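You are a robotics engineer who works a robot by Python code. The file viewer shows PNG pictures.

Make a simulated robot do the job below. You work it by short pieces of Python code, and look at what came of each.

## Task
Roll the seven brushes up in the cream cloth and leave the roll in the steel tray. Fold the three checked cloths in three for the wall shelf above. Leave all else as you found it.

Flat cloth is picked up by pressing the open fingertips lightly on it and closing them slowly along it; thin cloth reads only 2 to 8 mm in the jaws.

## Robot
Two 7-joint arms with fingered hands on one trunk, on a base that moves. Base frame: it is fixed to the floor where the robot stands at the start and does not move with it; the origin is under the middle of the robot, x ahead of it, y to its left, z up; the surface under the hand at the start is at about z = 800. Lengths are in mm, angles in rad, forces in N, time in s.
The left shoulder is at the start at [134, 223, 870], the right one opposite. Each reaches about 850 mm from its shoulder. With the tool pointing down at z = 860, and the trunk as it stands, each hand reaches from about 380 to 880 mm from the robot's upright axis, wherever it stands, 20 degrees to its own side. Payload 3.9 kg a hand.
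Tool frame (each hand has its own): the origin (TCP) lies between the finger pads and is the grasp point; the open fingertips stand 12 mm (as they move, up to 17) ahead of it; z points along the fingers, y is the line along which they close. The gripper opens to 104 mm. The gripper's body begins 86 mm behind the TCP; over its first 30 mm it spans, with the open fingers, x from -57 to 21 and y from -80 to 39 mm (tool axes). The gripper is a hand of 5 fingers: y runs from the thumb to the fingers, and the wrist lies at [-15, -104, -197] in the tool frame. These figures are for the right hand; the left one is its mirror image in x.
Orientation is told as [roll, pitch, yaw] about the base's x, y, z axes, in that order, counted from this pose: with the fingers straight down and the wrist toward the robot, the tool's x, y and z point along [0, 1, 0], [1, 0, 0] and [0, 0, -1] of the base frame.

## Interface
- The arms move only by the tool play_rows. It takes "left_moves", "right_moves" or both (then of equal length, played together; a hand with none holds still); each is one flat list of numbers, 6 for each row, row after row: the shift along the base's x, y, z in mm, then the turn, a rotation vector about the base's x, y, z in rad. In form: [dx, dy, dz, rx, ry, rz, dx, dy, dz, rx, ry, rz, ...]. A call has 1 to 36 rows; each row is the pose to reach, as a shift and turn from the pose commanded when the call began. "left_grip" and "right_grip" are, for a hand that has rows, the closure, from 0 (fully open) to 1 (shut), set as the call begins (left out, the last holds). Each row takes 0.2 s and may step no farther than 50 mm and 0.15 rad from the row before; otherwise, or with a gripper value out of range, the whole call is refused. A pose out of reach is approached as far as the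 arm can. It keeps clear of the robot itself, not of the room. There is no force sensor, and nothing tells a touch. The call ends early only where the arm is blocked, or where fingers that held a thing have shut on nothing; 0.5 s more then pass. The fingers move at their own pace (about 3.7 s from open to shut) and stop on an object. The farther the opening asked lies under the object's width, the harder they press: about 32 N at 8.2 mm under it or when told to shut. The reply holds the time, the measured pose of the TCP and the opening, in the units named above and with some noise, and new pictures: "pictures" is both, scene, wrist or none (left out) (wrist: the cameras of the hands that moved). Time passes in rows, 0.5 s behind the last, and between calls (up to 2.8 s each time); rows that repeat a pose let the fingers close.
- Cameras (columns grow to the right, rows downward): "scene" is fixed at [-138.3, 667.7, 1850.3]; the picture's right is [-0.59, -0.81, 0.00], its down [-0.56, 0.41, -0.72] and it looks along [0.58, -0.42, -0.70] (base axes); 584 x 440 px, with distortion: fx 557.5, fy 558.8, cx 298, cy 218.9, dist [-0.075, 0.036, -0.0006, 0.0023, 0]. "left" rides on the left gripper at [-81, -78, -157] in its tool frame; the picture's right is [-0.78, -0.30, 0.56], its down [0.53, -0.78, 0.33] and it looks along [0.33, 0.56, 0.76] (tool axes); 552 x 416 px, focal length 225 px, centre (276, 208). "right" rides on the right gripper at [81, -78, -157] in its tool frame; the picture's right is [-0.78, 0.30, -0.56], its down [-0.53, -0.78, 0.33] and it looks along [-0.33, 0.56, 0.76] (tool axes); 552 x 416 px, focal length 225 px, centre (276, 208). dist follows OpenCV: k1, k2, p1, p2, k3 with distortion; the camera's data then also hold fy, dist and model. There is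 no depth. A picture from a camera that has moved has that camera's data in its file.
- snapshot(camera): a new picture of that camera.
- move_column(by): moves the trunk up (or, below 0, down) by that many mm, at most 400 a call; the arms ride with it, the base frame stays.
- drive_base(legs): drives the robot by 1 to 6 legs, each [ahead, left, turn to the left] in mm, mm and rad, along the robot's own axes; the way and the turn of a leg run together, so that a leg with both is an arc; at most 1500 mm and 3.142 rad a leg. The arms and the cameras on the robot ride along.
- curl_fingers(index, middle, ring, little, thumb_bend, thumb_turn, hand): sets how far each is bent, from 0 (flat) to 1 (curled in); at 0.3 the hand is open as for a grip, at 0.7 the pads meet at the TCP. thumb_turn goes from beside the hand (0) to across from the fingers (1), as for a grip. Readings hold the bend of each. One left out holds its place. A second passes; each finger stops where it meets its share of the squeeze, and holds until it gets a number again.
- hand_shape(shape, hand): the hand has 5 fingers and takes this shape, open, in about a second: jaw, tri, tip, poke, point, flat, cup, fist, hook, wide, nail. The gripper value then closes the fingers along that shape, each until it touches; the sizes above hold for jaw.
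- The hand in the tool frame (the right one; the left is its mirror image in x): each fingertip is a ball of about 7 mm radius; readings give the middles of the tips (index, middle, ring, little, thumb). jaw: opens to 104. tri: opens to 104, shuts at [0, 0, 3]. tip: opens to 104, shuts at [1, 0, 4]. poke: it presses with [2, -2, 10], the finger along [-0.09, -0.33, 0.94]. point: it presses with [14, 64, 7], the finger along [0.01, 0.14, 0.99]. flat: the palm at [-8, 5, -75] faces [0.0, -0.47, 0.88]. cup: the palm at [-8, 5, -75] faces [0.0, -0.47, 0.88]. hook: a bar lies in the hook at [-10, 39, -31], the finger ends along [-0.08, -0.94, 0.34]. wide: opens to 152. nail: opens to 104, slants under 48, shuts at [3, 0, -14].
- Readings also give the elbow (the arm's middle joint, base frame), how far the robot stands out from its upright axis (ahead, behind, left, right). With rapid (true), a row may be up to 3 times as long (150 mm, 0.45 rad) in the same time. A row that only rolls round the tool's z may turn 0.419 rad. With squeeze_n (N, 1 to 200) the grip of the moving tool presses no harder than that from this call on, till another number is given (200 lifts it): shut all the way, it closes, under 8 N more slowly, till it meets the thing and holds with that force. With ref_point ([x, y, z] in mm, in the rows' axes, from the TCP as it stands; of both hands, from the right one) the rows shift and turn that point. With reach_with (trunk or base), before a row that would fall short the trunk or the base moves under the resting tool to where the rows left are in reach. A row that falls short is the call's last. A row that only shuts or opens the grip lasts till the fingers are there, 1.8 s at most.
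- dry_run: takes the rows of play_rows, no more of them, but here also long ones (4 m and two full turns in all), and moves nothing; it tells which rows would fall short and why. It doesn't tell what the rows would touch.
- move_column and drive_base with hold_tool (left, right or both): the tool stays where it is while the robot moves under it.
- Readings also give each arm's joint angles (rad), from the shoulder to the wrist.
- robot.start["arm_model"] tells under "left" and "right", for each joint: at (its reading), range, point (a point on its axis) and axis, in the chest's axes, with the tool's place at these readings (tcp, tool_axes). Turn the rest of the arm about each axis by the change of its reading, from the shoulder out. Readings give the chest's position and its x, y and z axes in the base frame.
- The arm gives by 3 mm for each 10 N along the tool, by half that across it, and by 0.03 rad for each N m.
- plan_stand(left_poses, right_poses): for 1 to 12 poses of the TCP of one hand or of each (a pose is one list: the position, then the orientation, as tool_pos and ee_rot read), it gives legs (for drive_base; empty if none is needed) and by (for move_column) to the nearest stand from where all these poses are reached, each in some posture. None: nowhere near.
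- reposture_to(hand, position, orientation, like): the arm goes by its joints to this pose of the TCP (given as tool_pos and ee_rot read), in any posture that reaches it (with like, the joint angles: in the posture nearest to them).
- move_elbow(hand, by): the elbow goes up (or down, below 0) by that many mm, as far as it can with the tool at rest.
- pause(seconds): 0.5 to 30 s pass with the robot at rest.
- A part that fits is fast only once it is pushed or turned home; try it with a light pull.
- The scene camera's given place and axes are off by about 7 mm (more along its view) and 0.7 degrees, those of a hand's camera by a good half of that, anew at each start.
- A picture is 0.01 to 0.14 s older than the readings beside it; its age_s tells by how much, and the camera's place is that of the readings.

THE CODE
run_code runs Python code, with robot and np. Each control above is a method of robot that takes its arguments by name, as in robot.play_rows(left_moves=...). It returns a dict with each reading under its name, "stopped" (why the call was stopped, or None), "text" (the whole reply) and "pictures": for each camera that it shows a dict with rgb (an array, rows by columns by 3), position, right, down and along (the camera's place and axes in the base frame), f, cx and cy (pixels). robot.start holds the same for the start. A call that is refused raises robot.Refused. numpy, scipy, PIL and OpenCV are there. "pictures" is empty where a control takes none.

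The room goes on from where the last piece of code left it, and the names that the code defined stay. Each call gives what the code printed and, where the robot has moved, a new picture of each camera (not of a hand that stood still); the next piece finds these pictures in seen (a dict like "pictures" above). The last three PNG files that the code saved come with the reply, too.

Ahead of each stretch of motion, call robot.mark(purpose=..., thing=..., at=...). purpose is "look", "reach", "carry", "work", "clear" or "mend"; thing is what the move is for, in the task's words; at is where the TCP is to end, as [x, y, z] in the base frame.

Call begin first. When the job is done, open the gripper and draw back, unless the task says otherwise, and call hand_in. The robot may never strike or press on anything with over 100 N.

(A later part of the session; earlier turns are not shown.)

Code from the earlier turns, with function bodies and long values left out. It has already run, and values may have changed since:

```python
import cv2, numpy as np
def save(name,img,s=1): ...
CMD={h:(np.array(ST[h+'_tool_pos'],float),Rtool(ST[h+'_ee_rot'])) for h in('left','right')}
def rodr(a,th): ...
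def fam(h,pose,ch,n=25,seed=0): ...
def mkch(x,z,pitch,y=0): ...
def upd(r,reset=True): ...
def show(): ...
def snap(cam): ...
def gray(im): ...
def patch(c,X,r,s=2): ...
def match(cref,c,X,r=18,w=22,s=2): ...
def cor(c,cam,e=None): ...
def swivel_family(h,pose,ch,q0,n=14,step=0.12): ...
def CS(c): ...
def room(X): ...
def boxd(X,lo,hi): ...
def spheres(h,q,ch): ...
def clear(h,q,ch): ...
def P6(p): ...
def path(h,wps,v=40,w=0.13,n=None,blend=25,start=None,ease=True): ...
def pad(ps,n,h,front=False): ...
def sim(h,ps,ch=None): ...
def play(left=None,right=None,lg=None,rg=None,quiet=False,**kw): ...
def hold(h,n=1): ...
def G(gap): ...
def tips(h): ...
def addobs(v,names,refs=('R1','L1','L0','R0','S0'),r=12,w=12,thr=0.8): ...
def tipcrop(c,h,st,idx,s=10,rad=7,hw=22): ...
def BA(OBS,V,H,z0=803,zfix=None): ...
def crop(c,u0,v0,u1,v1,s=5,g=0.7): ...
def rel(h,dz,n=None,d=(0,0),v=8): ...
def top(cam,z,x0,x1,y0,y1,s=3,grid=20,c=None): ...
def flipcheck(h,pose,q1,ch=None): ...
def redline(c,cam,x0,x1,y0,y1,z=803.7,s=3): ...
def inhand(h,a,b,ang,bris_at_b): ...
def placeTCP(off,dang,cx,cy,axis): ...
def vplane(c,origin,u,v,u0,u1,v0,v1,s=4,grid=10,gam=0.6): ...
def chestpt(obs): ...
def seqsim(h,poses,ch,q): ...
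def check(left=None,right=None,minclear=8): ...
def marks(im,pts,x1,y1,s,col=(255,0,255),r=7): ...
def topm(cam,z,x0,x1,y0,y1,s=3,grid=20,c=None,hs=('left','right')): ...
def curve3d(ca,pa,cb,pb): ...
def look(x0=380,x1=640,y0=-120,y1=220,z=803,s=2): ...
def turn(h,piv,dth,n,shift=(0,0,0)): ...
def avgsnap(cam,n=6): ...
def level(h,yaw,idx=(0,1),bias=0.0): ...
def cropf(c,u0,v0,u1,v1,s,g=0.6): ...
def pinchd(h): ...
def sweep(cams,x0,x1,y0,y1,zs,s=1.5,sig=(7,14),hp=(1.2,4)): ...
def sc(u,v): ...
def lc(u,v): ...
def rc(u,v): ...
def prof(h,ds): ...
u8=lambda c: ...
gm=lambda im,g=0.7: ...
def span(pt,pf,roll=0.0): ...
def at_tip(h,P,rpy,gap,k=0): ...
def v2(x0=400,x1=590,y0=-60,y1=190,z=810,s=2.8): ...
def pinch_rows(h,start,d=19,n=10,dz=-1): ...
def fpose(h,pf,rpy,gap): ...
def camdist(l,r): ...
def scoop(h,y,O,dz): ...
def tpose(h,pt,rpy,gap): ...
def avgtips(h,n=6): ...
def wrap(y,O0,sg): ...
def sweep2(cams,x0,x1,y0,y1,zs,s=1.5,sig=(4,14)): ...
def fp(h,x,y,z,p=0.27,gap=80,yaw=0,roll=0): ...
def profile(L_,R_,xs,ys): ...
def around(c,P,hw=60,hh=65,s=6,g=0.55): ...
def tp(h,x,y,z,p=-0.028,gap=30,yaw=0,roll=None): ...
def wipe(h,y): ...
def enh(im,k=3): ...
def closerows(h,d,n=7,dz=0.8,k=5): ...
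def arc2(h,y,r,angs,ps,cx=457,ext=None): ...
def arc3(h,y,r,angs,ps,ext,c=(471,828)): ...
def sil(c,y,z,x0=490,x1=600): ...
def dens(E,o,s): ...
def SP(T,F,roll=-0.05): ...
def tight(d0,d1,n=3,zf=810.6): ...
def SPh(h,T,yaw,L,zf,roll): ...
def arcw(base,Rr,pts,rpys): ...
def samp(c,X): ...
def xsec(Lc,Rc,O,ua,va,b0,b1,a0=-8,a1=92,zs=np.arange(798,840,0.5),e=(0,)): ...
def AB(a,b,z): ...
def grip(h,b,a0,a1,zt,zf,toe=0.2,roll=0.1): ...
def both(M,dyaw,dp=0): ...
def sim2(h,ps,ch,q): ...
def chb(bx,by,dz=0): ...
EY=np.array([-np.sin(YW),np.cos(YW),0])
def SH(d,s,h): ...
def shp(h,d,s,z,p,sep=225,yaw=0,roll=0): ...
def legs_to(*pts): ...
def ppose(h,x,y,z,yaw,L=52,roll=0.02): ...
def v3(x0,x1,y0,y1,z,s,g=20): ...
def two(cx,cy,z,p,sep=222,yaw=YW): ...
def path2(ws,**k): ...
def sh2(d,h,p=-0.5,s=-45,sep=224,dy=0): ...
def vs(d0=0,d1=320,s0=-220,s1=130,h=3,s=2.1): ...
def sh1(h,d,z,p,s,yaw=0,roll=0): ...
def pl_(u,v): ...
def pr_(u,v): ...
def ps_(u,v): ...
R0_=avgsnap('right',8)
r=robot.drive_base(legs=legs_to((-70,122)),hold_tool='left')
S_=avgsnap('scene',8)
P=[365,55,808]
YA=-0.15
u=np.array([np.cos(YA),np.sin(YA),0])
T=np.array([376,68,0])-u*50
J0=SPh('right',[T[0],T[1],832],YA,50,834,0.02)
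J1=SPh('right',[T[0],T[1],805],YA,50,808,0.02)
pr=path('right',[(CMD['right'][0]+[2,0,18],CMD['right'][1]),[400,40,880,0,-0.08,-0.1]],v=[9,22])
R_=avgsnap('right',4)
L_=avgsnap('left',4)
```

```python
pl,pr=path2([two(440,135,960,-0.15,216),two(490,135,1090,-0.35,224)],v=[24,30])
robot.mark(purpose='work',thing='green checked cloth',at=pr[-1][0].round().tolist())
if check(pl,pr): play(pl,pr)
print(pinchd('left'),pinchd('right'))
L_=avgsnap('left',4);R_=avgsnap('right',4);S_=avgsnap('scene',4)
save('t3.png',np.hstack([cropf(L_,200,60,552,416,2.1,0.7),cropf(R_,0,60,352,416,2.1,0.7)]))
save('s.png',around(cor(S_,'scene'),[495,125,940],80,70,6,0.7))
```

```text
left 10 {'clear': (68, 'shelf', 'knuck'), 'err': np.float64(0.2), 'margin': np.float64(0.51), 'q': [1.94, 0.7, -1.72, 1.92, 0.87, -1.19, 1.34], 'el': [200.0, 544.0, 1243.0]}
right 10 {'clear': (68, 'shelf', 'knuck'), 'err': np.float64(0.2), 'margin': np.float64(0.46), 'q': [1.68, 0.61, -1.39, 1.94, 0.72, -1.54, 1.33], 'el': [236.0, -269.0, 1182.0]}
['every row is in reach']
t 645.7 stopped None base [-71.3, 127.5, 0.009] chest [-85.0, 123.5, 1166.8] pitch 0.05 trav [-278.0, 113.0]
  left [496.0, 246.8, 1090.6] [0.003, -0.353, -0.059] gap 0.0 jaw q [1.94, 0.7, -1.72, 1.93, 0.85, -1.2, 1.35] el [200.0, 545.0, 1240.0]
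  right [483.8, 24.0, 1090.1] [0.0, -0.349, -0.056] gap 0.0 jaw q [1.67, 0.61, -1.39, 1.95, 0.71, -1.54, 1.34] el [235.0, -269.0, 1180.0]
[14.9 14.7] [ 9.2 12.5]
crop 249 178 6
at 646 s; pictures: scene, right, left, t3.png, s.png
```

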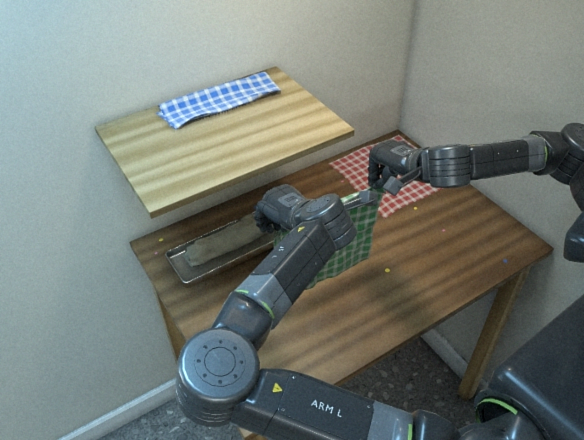

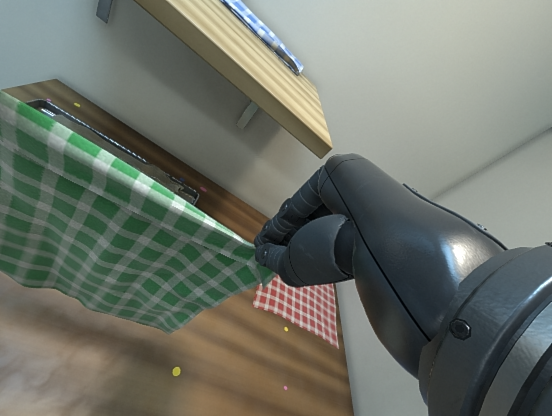

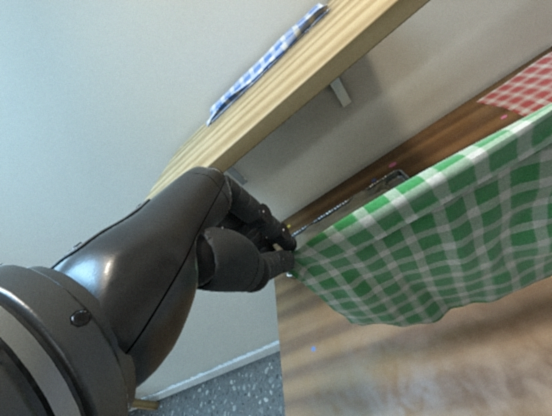

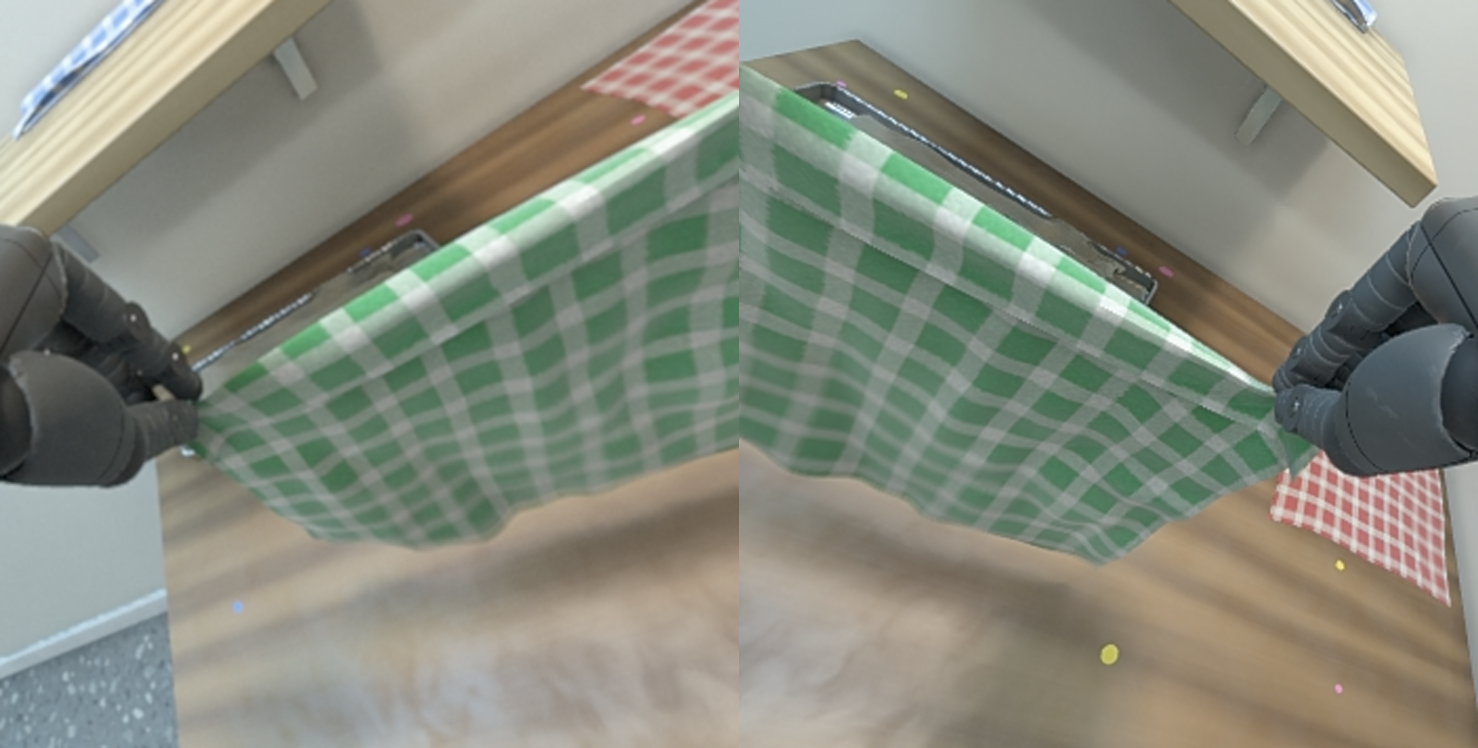

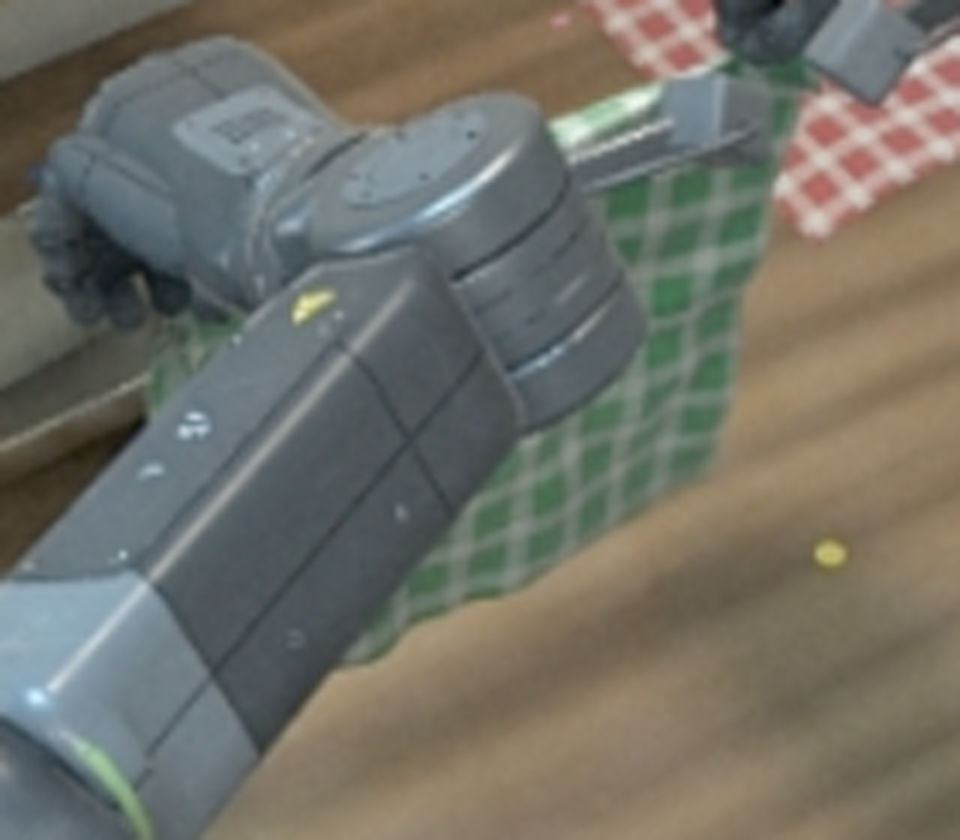

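```python
ws=[two(430,138,1072,-0.3,224),two(388,140,1050,-0.22,224),two(425,140,1012,-0.18,224),two(495,140,945,-0.12,224),two(565,140,878,-0.06,224),two(605,140,842,-0.03,224),two(616,140,826,-0.03,224)]
pl,pr=path2(ws,v=[24,16,18,26,26,20,12])
robot.mark(purpose='carry',thing='green checked cloth',at=pr[-1][0].round().tolist())
if check(pl,pr): play(pl,pr)
S_=avgsnap('scene',4);L_=avgsnap('left',4);R_=avgsnap('right',4)
save('t.png',np.hstack([gm(topm('scene',802,340,660,-20,300,2.2,20,c=u8(S_))),gm(topm('right',802,340,660,-20,300,2.2,20,c=u8(R_)))]))
```

```text
left 24 {'clear': (61, 'table', 'knuck'), 'err': np.float64(0.4), 'margin': np.float64(0.29), 'q': [1.48, 0.29, -1.83, 0.92, 1.13, -0.73, 0.87], 'el': [267.0, 424.0, 1113.0]}
right 24 {'clear': (61, 'table', 'knuck'), 'err': np.float64(0.3), 'margin': np.float64(0.26), 'q': [1.34, 0.27, -1.52, 0.99, 0.79, -0.97, 1.01], 'el': [265.0, -166.0, 1074.0]}
['every row is in reach']
t 651.7 stopped None base [-71.3, 127.5, 0.009] chest [-83.9, 123.4, 1168.1] pitch 0.05 trav [-278.0, 113.0]
  left [621.8, 251.9, 826.1] [-0.002, -0.03, -0.058] gap 0.0 jaw q [1.47, 0.3, -1.81, 0.93, 1.1, -0.73, 0.88] el [265.0, 427.0, 1111.0]
  right [609.4, 28.4, 825.9] [-0.004, -0.028, -0.059] gap 0.0 jaw q [1.33, 0.27, -1.51, 0.99, 0.78, -0.98, 1.02] el [263.0, -166.0, 1073.0]
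at 652 s; pictures: scene, right, left, t.png
```

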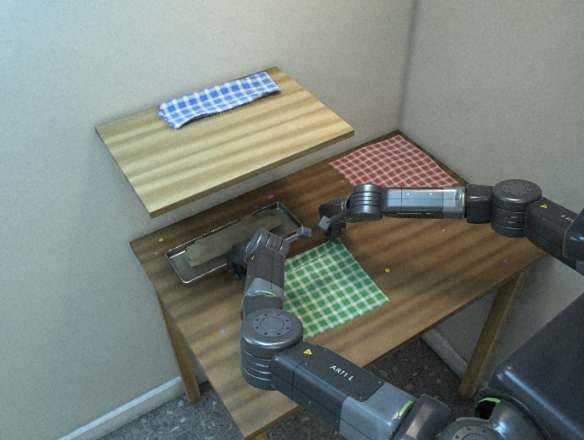

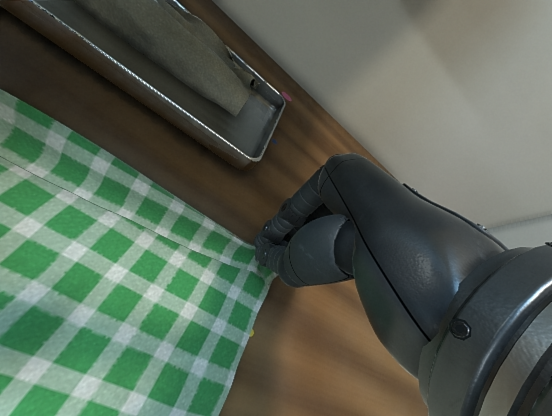

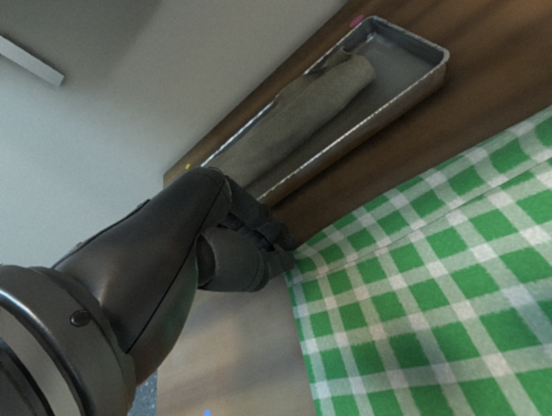

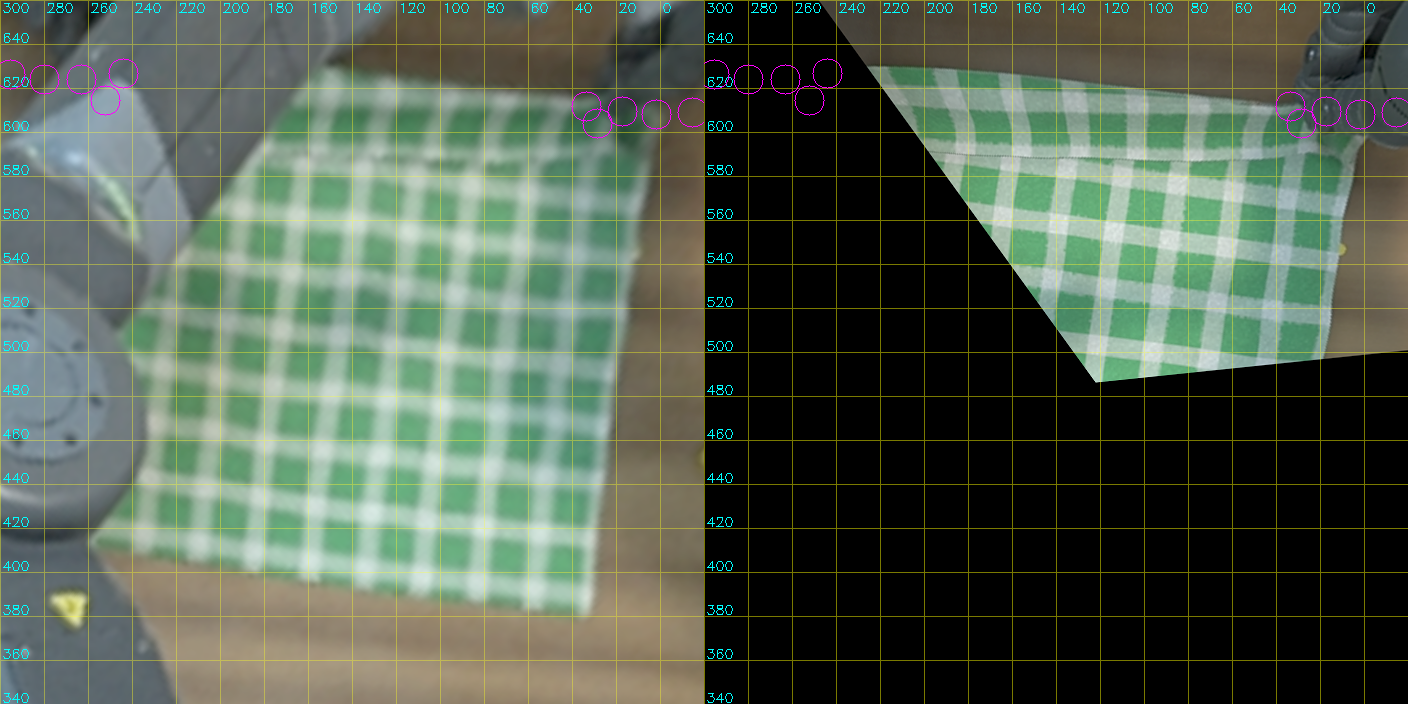

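```python
YG2=-0.135
PL=ppose('left',494,251,828,YG2);PR=ppose('right',465,42,828,YG2)
ds=[(1,0,0),(3,0,1),(6,0,3),(9,0,8),(11,0,18),(8,0,32)]
pl=prof('left',ds);pr=prof('right',ds)
pl+=path('left',[(PL[0]+[45,0,22],PL[1]),PL],start=pl[-1],n=5);pr+=path('right',[(PR[0]+[45,0,22],PR[1]),PR],start=pr[-1],n=5)
print(camdist(pl,pr))
robot.mark(purpose='reach',thing='green checked cloth',at=PR[0].round().tolist())
if check(pl,pr): play(pl,pr,lg=G(38),rg=G(38))
L_,R_,S_=v3(360,680,-15,315,802,2.2)
```

```text
55.223898212797245
left 11 {'clear': (53, 'shelf', 'wrist'), 'err': np.float64(0.4), 'margin': np.float64(0.67), 'q': [1.52, 0.61, -1.87, 1.64, 0.79, -0.88, 1.27], 'el': [229.0, 520.0, 1131.0]}
right 11 {'clear': (53, 'shelf', 'wrist'), 'err': np.float64(0.4), 'margin': np.float64(0.65), 'q': [1.28, 0.5, -1.56, 1.72, 0.59, -1.35, 1.49], 'el': [237.0, -239.0, 1065.0]}
['every row is in reach']
t 655.1 stopped None base [-71.3, 127.5, 0.009] chest [-84.8, 123.5, 1167.3] pitch 0.05 trav [-278.0, 113.0]
  left [494.0, 251.1, 832.1] [-0.021, -0.026, -0.134] gap 38.4 jaw q [1.53, 0.61, -1.88, 1.64, 0.78, -0.88, 1.28] el [228.0, 520.0, 1131.0]
  right [464.5, 42.4, 831.5] [0.021, -0.024, -0.134] gap 36.8 jaw q [1.28, 0.51, -1.57, 1.72, 0.58, -1.34, 1.5] el [235.0, -239.0, 1064.0]
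at 655 s; pictures: scene, right, left, t.png
```

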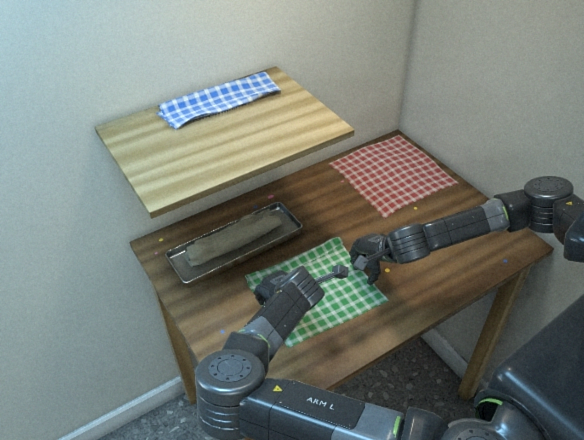

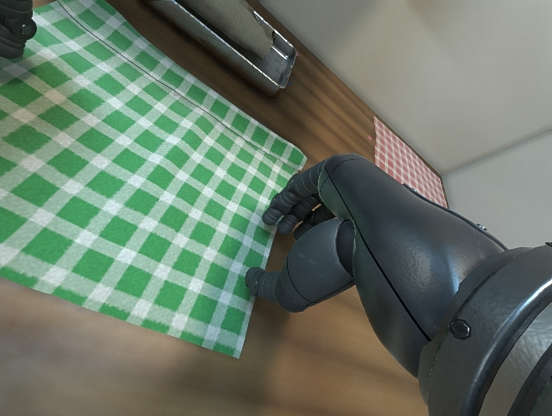

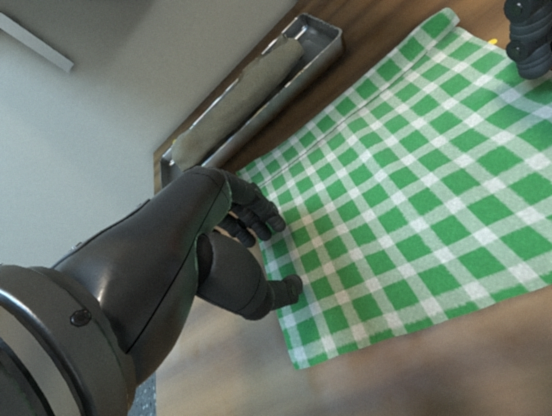

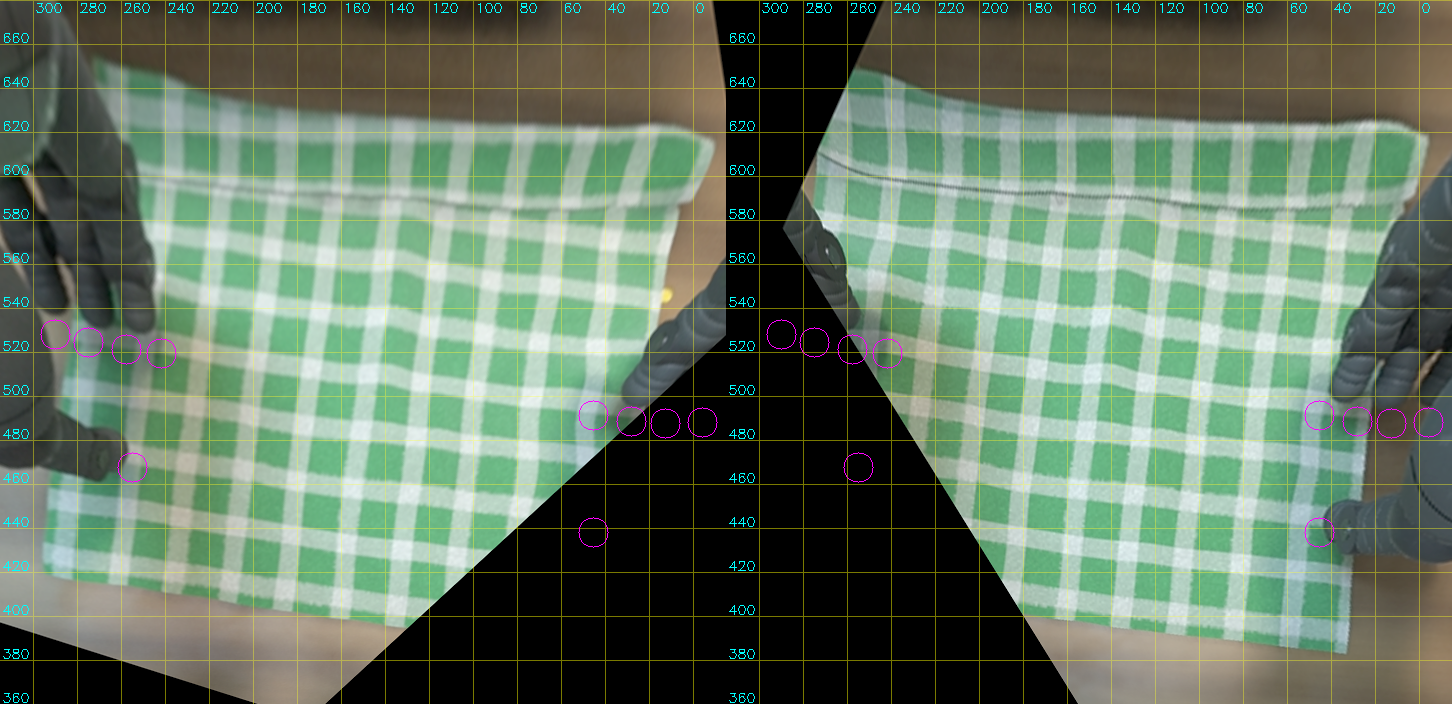

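```python
PL=ppose('left',501,265,806,YG2);PR=ppose('right',470,46.5,806,YG2)
play(path('left',[(PL[0]+[0,0,12],PL[1]),PL],n=4),path('right',[(PR[0]+[0,0,12],PR[1]),PR],n=4),quiet=True)
print(tips('left').round(1)[[0,1,4]],tips('right').round(1)[[0,1,4]])
robot.mark(purpose='work',thing='green checked cloth',at=(PR[0]+[17,-2,0]).round().tolist())
play(closerows('left',17,9,dz=0.3,k=7),closerows('right',17,9,dz=0.3,k=7),lg=1,rg=1,squeeze_n=13)
print(pinchd('left'),pinchd('right'))
L_,R_,S_=v3(360,680,-15,315,802,2.2)
```

```text
[[525.6 255.1 809.6]
 [527.5 270.7 809.8]
 [471.9 268.2 809.2]] [[495.8  50.3 809.7]
 [492.9  33.3 809.4]
 [443.3  51.5 808.7]]
t 658.6 stopped None base [-71.2, 127.5, 0.009] chest [-86.2, 123.5, 1167.3] pitch 0.048 trav [-278.0, 113.0]
  left [517.8, 261.7, 813.7] [-0.021, -0.03, -0.134] gap 0.0 jaw q [1.49, 0.58, -1.87, 1.5, 0.81, -0.8, 1.2] el [232.0, 512.0, 1118.0]
  right [486.4, 45.5, 813.4] [0.023, -0.026, -0.134] gap 0.0 jaw q [1.26, 0.46, -1.57, 1.59, 0.57, -1.26, 1.46] el [238.0, -225.0, 1055.0]
[14.7 18.2] [14.6 18. ]
at 659 s; pictures: scene, right, left, t.png
```

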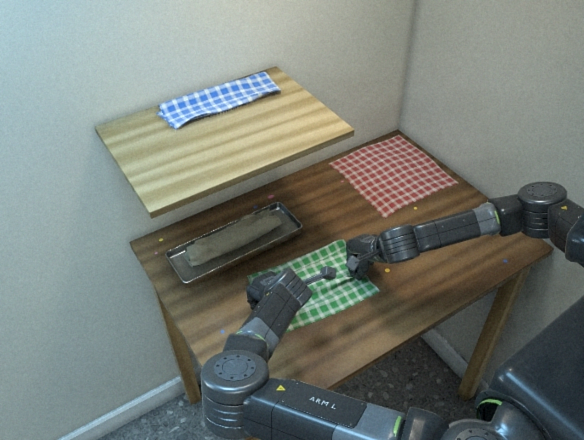

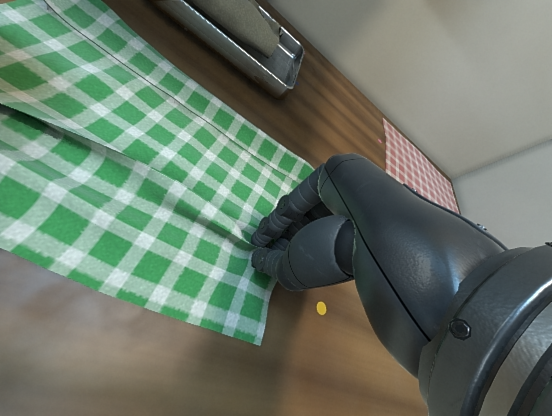

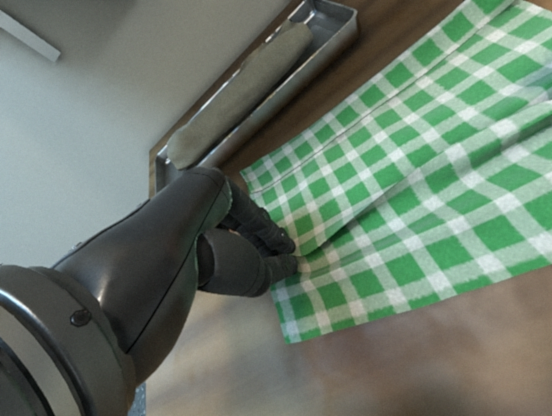

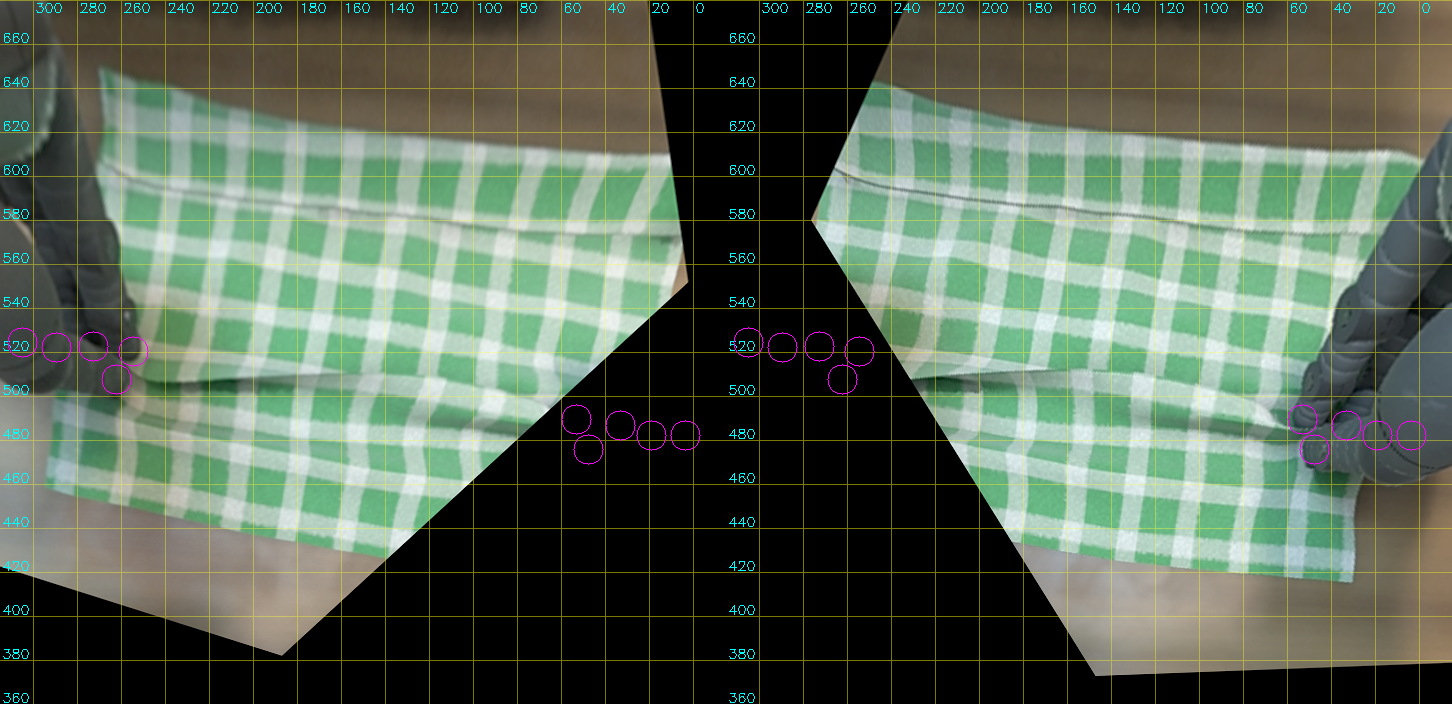

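```python
w0=((CMD['left'][0]+[2,0,25],CMD['left'][1]),(CMD['right'][0]+[2,0,25],CMD['right'][1]))
pl,pr=path2([w0,two(512,158,930,-0.1,219,-0.1),two(505,168,1030,-0.22,220),two(495,180,1170,-0.4,220),two(505,188,1300,-0.55,220)],v=[10,26,32,36,36])
robot.mark(purpose='carry',thing='green checked cloth',at=SH(200,-157,120).round().tolist())
if check(pl,pr): play(pl,pr)
print(pinchd('left'),pinchd('right'))
L_=avgsnap('left',6);R_=avgsnap('right',6);S_=avgsnap('scene',6)
save('t3.png',np.hstack([cropf(L_,200,60,552,416,2.1,0.7),cropf(R_,0,60,352,416,2.1,0.7)]))
O=(CMD['left'][0]+CMD['right'][0])/2+[8,0,0];O[2]=0
save('s.png',np.hstack([vplane(dict(cor(c,n),rgb=u8(c)['rgb']),O,-EY,[0,0,1],-160,160,1090,1320,s=2.2,grid=20,gam=0.7) for c,n in((S_,'scene'),(R_,'right'))]))
```

```text
left 20 {'clear': (49, 'table', 'knuck'), 'err': np.float64(0.3), 'margin': np.float64(0.65), 'q': [2.21, 0.75, -1.56, 1.69, 1.1, -1.19, 1.0], 'el': [159.0, 556.0, 1304.0]}
right 20 {'clear': (49, 'table', 'knuck'), 'err': np.float64(0.2), 'margin': np.float64(0.37), 'q': [2.0, 0.35, -1.25, 1.61, 0.79, -1.63, 1.15], 'el': [244.0, -193.0, 1284.0]}
['every row is in reach']
t 663.5 stopped None base [-71.3, 127.5, 0.009] chest [-85.0, 124.1, 1166.4] pitch 0.05 trav [-278.0, 113.0]
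  left [510.9, 298.3, 1301.0] [0.0, -0.553, -0.059] gap 0.0 jaw q [2.22, 0.76, -1.57, 1.71, 1.09, -1.19, 1.0] el [159.0, 558.0, 1303.0]
  right [498.6, 79.9, 1300.6] [-0.005, -0.55, -0.054] gap 0.0 jaw q [2.0, 0.36, -1.26, 1.62, 0.8, -1.63, 1.16] el [243.0, -194.0, 1285.0]
[14.7 17.3] [14.6 15.9]
at 664 s; pictures: scene, right, left, t3.png, s.png
```

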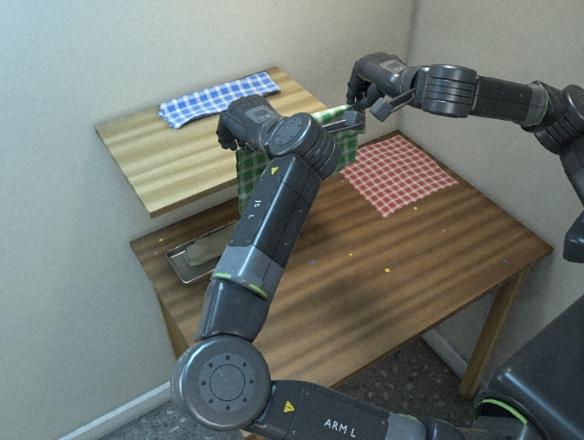

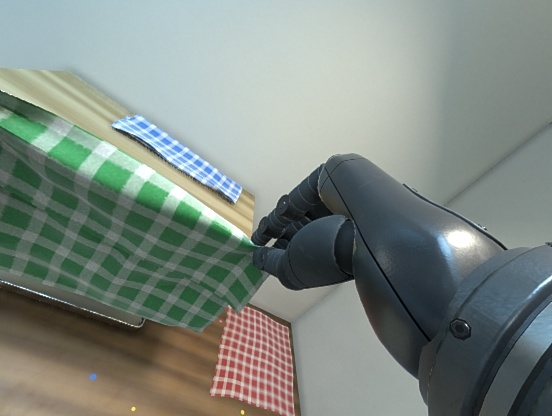

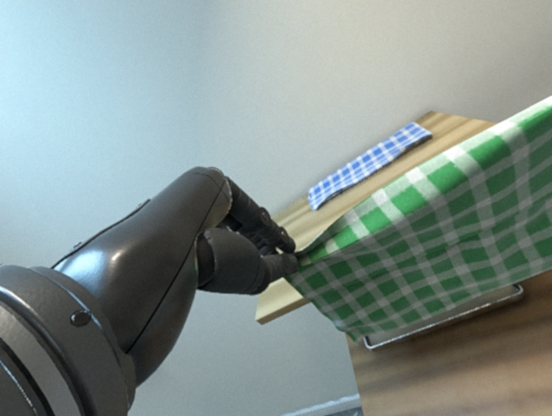

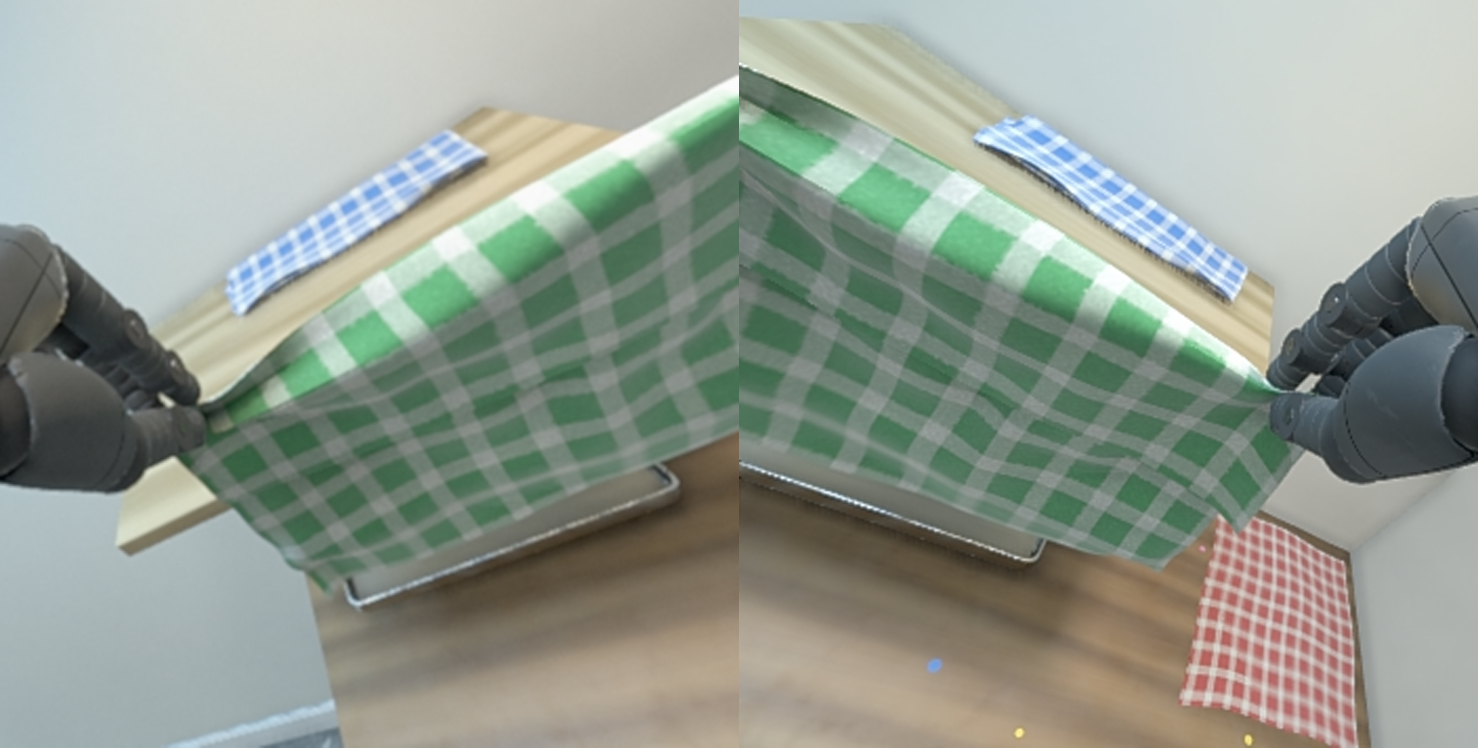

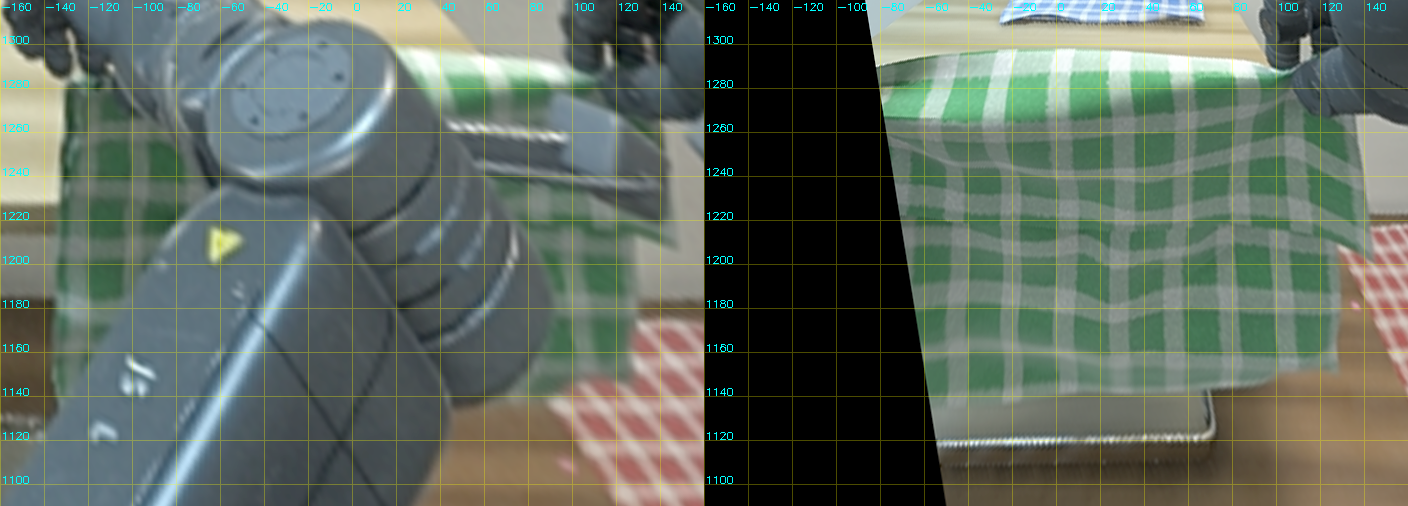

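```python
pl,pr=path2([two(530,188,1271,-0.6,220)],v=20);play(pl,pr,quiet=True)
r=robot.drive_base(legs=legs_to((50,118)));upd(r);show()
pl,pr=path2([sh2(162,110,-0.68,sep=220)],v=22)
if check(pl,pr): play(pl,pr)
L_,R_,S_=vs(40,260,s=2.1)
save('t3.png',np.hstack([cropf(L_,200,60,552,416,2.1,0.9),cropf(R_,0,60,352,416,2.1,0.9)]))
```

```text
t 667.2 stopped None base [53.8, 115.2, 0.014] chest [38.3, 115.0, 1167.1] pitch 0.049 trav [-278.0, 114.0]
  left [658.4, 290.2, 1272.0] [0.002, -0.602, -0.056] gap 0.0 jaw q [2.15, 0.76, -1.62, 1.73, 0.96, -1.1, 1.09] el [289.0, 551.0, 1289.0]
  right [645.9, 71.8, 1271.6] [0.0, -0.602, -0.054] gap 0.0 jaw q [1.94, 0.37, -1.3, 1.65, 0.69, -1.56, 1.2] el [374.0, -208.0, 1264.0]
left 6 {'clear': (128, 'shelf', 'palm'), 'err': np.float64(0.4), 'margin': np.float64(0.82), 'q': [2.05, 0.6, -1.64, 1.36, 0.89, -0.87, 1.0], 'el': [329.0, 508.0, 1279.0]}
right 6 {'clear': (128, 'shelf', 'palm'), 'err': np.float64(0.3), 'margin': np.float64(0.48), 'q': [1.89, 0.27, -1.35, 1.29, 0.58, -1.27, 1.11], 'el': [387.0, -175.0, 1252.0]}
['every row is in reach']
t 668.8 stopped None base [53.7, 115.2, 0.014] chest [39.0, 114.9, 1168.9] pitch 0.049 trav [-278.0, 114.0]
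  left [755.3, 290.3, 1270.0] [0.003, -0.676, -0.059] gap 0.0 jaw q [2.05, 0.61, -1.64, 1.38, 0.88, -0.87, 1.01] el [328.0, 510.0, 1279.0]
  right [742.9, 70.3, 1270.7] [0.0, -0.676, -0.056] gap 0.0 jaw q [1.88, 0.28, -1.35, 1.3, 0.57, -1.28, 1.12] el [387.0, -177.0, 1252.0]
at 669 s; pictures: scene, right, left, t.png, s.png, t3.png
```

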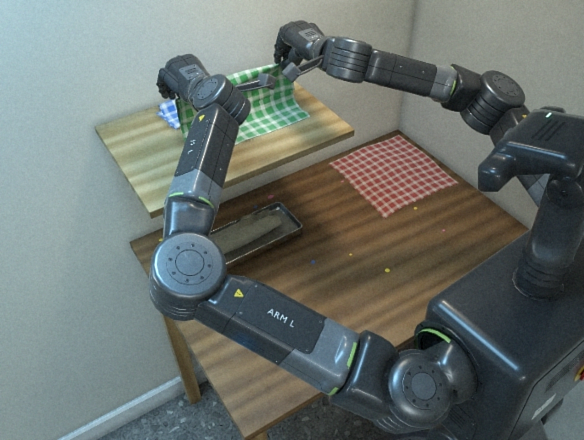

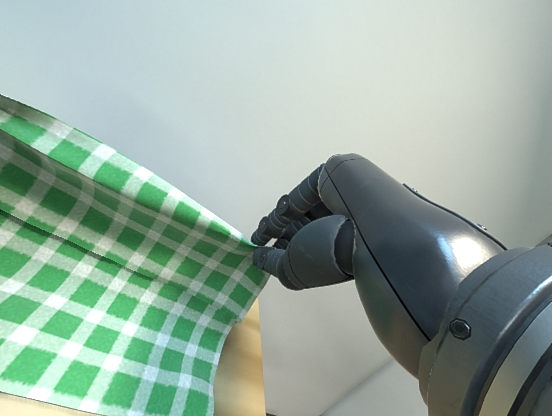

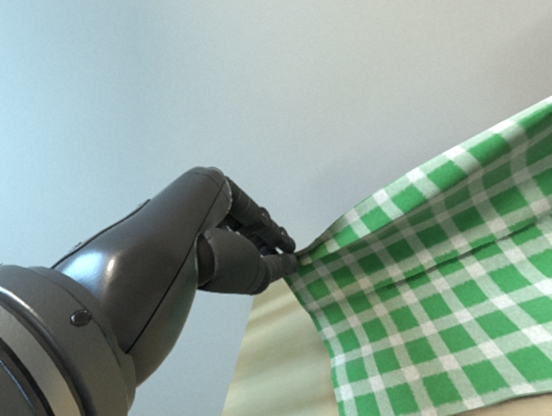

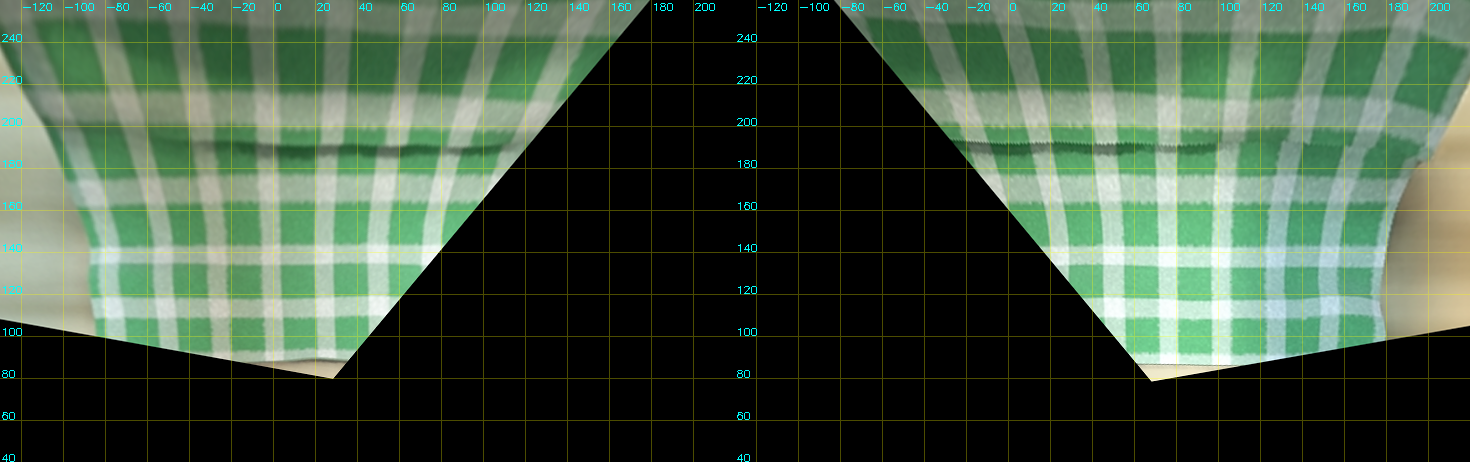

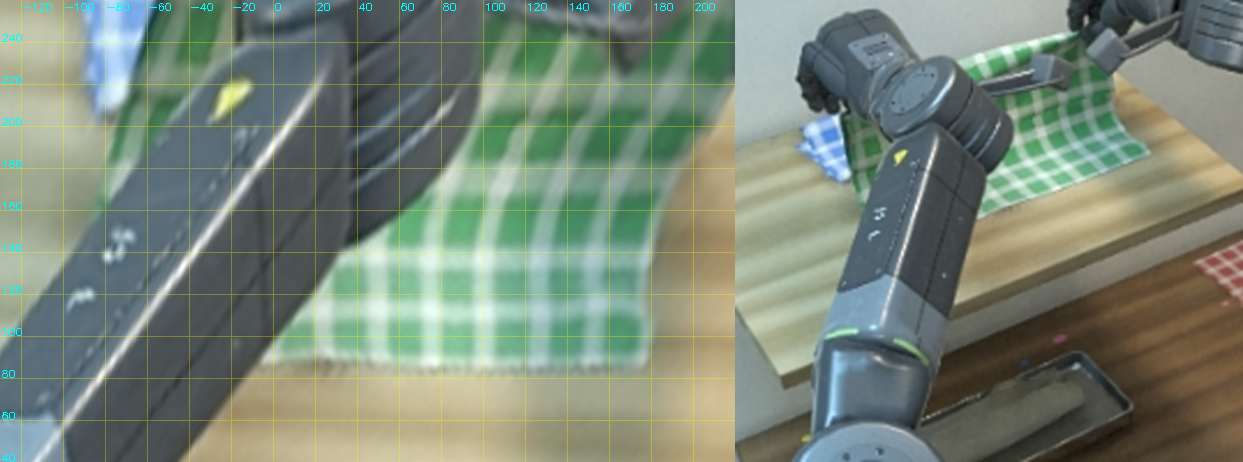

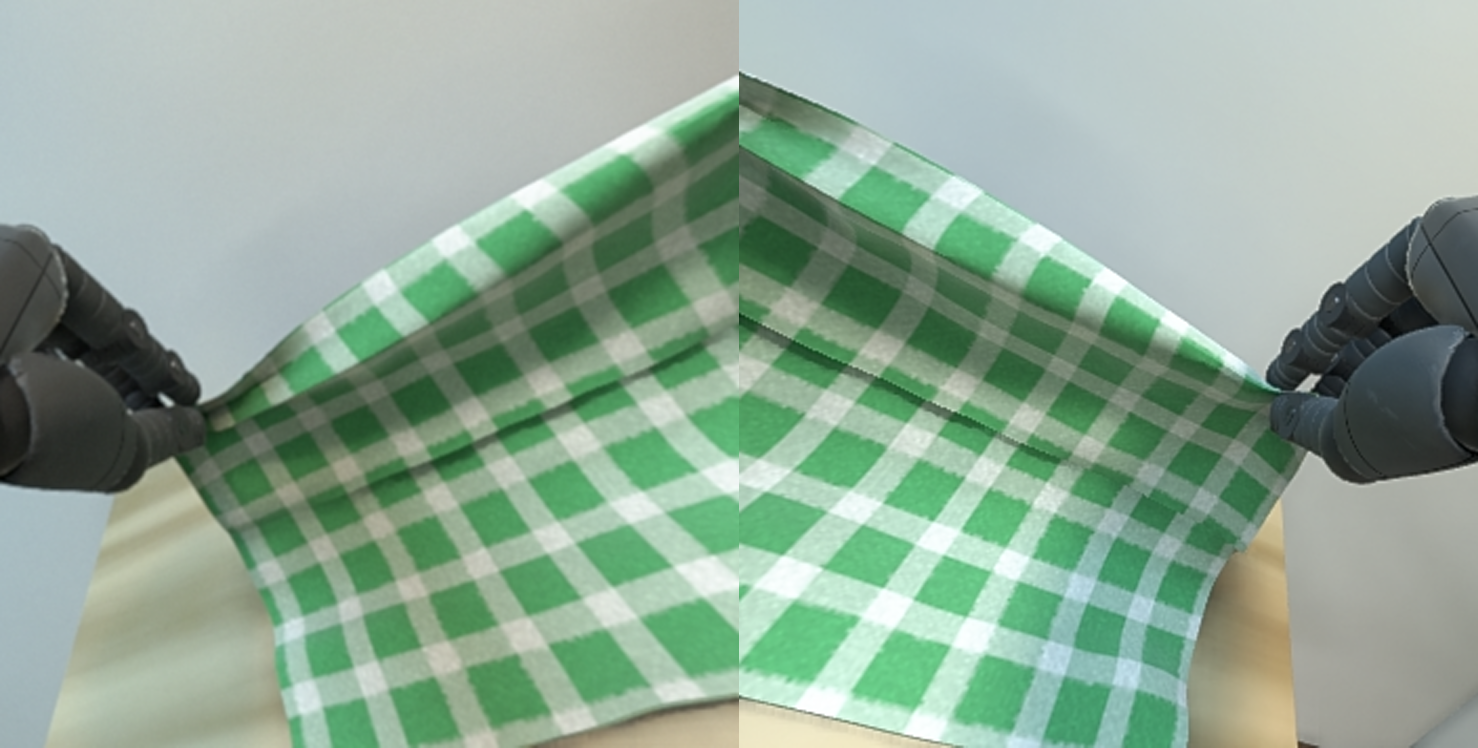

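```python
s2=lambda d,h,p: sh2(d,h,p,sep=220)
pl,pr=path2([s2(184,110,-0.72),s2(193,94,-0.74),s2(190,78,-0.74),s2(170,66,-0.72),s2(150,50,-0.68)],v=[12,9,8,11,11])
robot.mark(purpose='work',thing='green checked cloth',at=SH(126,-155,21).round().tolist())
if check(pl,pr): play(pl,pr)
L_,R_,S_=vs(40,260,s=2.1)
save('t3.png',np.hstack([cropf(L_,200,60,552,416,2.1,0.9),cropf(R_,0,60,352,416,2.1,0.9)]))
```

```text
left 13 {'clear': (68, 'shelf', 'palm'), 'err': np.float64(0.4), 'margin': np.float64(0.91), 'q': [1.96, 0.68, -1.66, 1.53, 0.71, -0.88, 1.17], 'el': [327.0, 529.0, 1252.0]}
right 13 {'clear': (68, 'shelf', 'palm'), 'err': np.float64(0.3), 'margin': np.float64(0.65), 'q': [1.79, 0.33, -1.39, 1.46, 0.48, -1.31, 1.23], 'el': [391.0, -193.0, 1221.0]}
['every row is in reach']
t 672.2 stopped None base [53.7, 115.2, 0.014] chest [39.6, 114.9, 1166.1] pitch 0.051 trav [-278.0, 114.0]
  left [743.0, 290.9, 1210.4] [0.002, -0.679, -0.058] gap 0.0 jaw q [1.96, 0.68, -1.66, 1.54, 0.71, -0.88, 1.17] el [326.0, 530.0, 1249.0]
  right [730.9, 71.1, 1210.2] [0.0, -0.683, -0.056] gap 0.0 jaw q [1.8, 0.34, -1.4, 1.47, 0.48, -1.31, 1.25] el [389.0, -196.0, 1220.0]
at 672 s; pictures: scene, right, left, t.png, s.png, t3.png
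```

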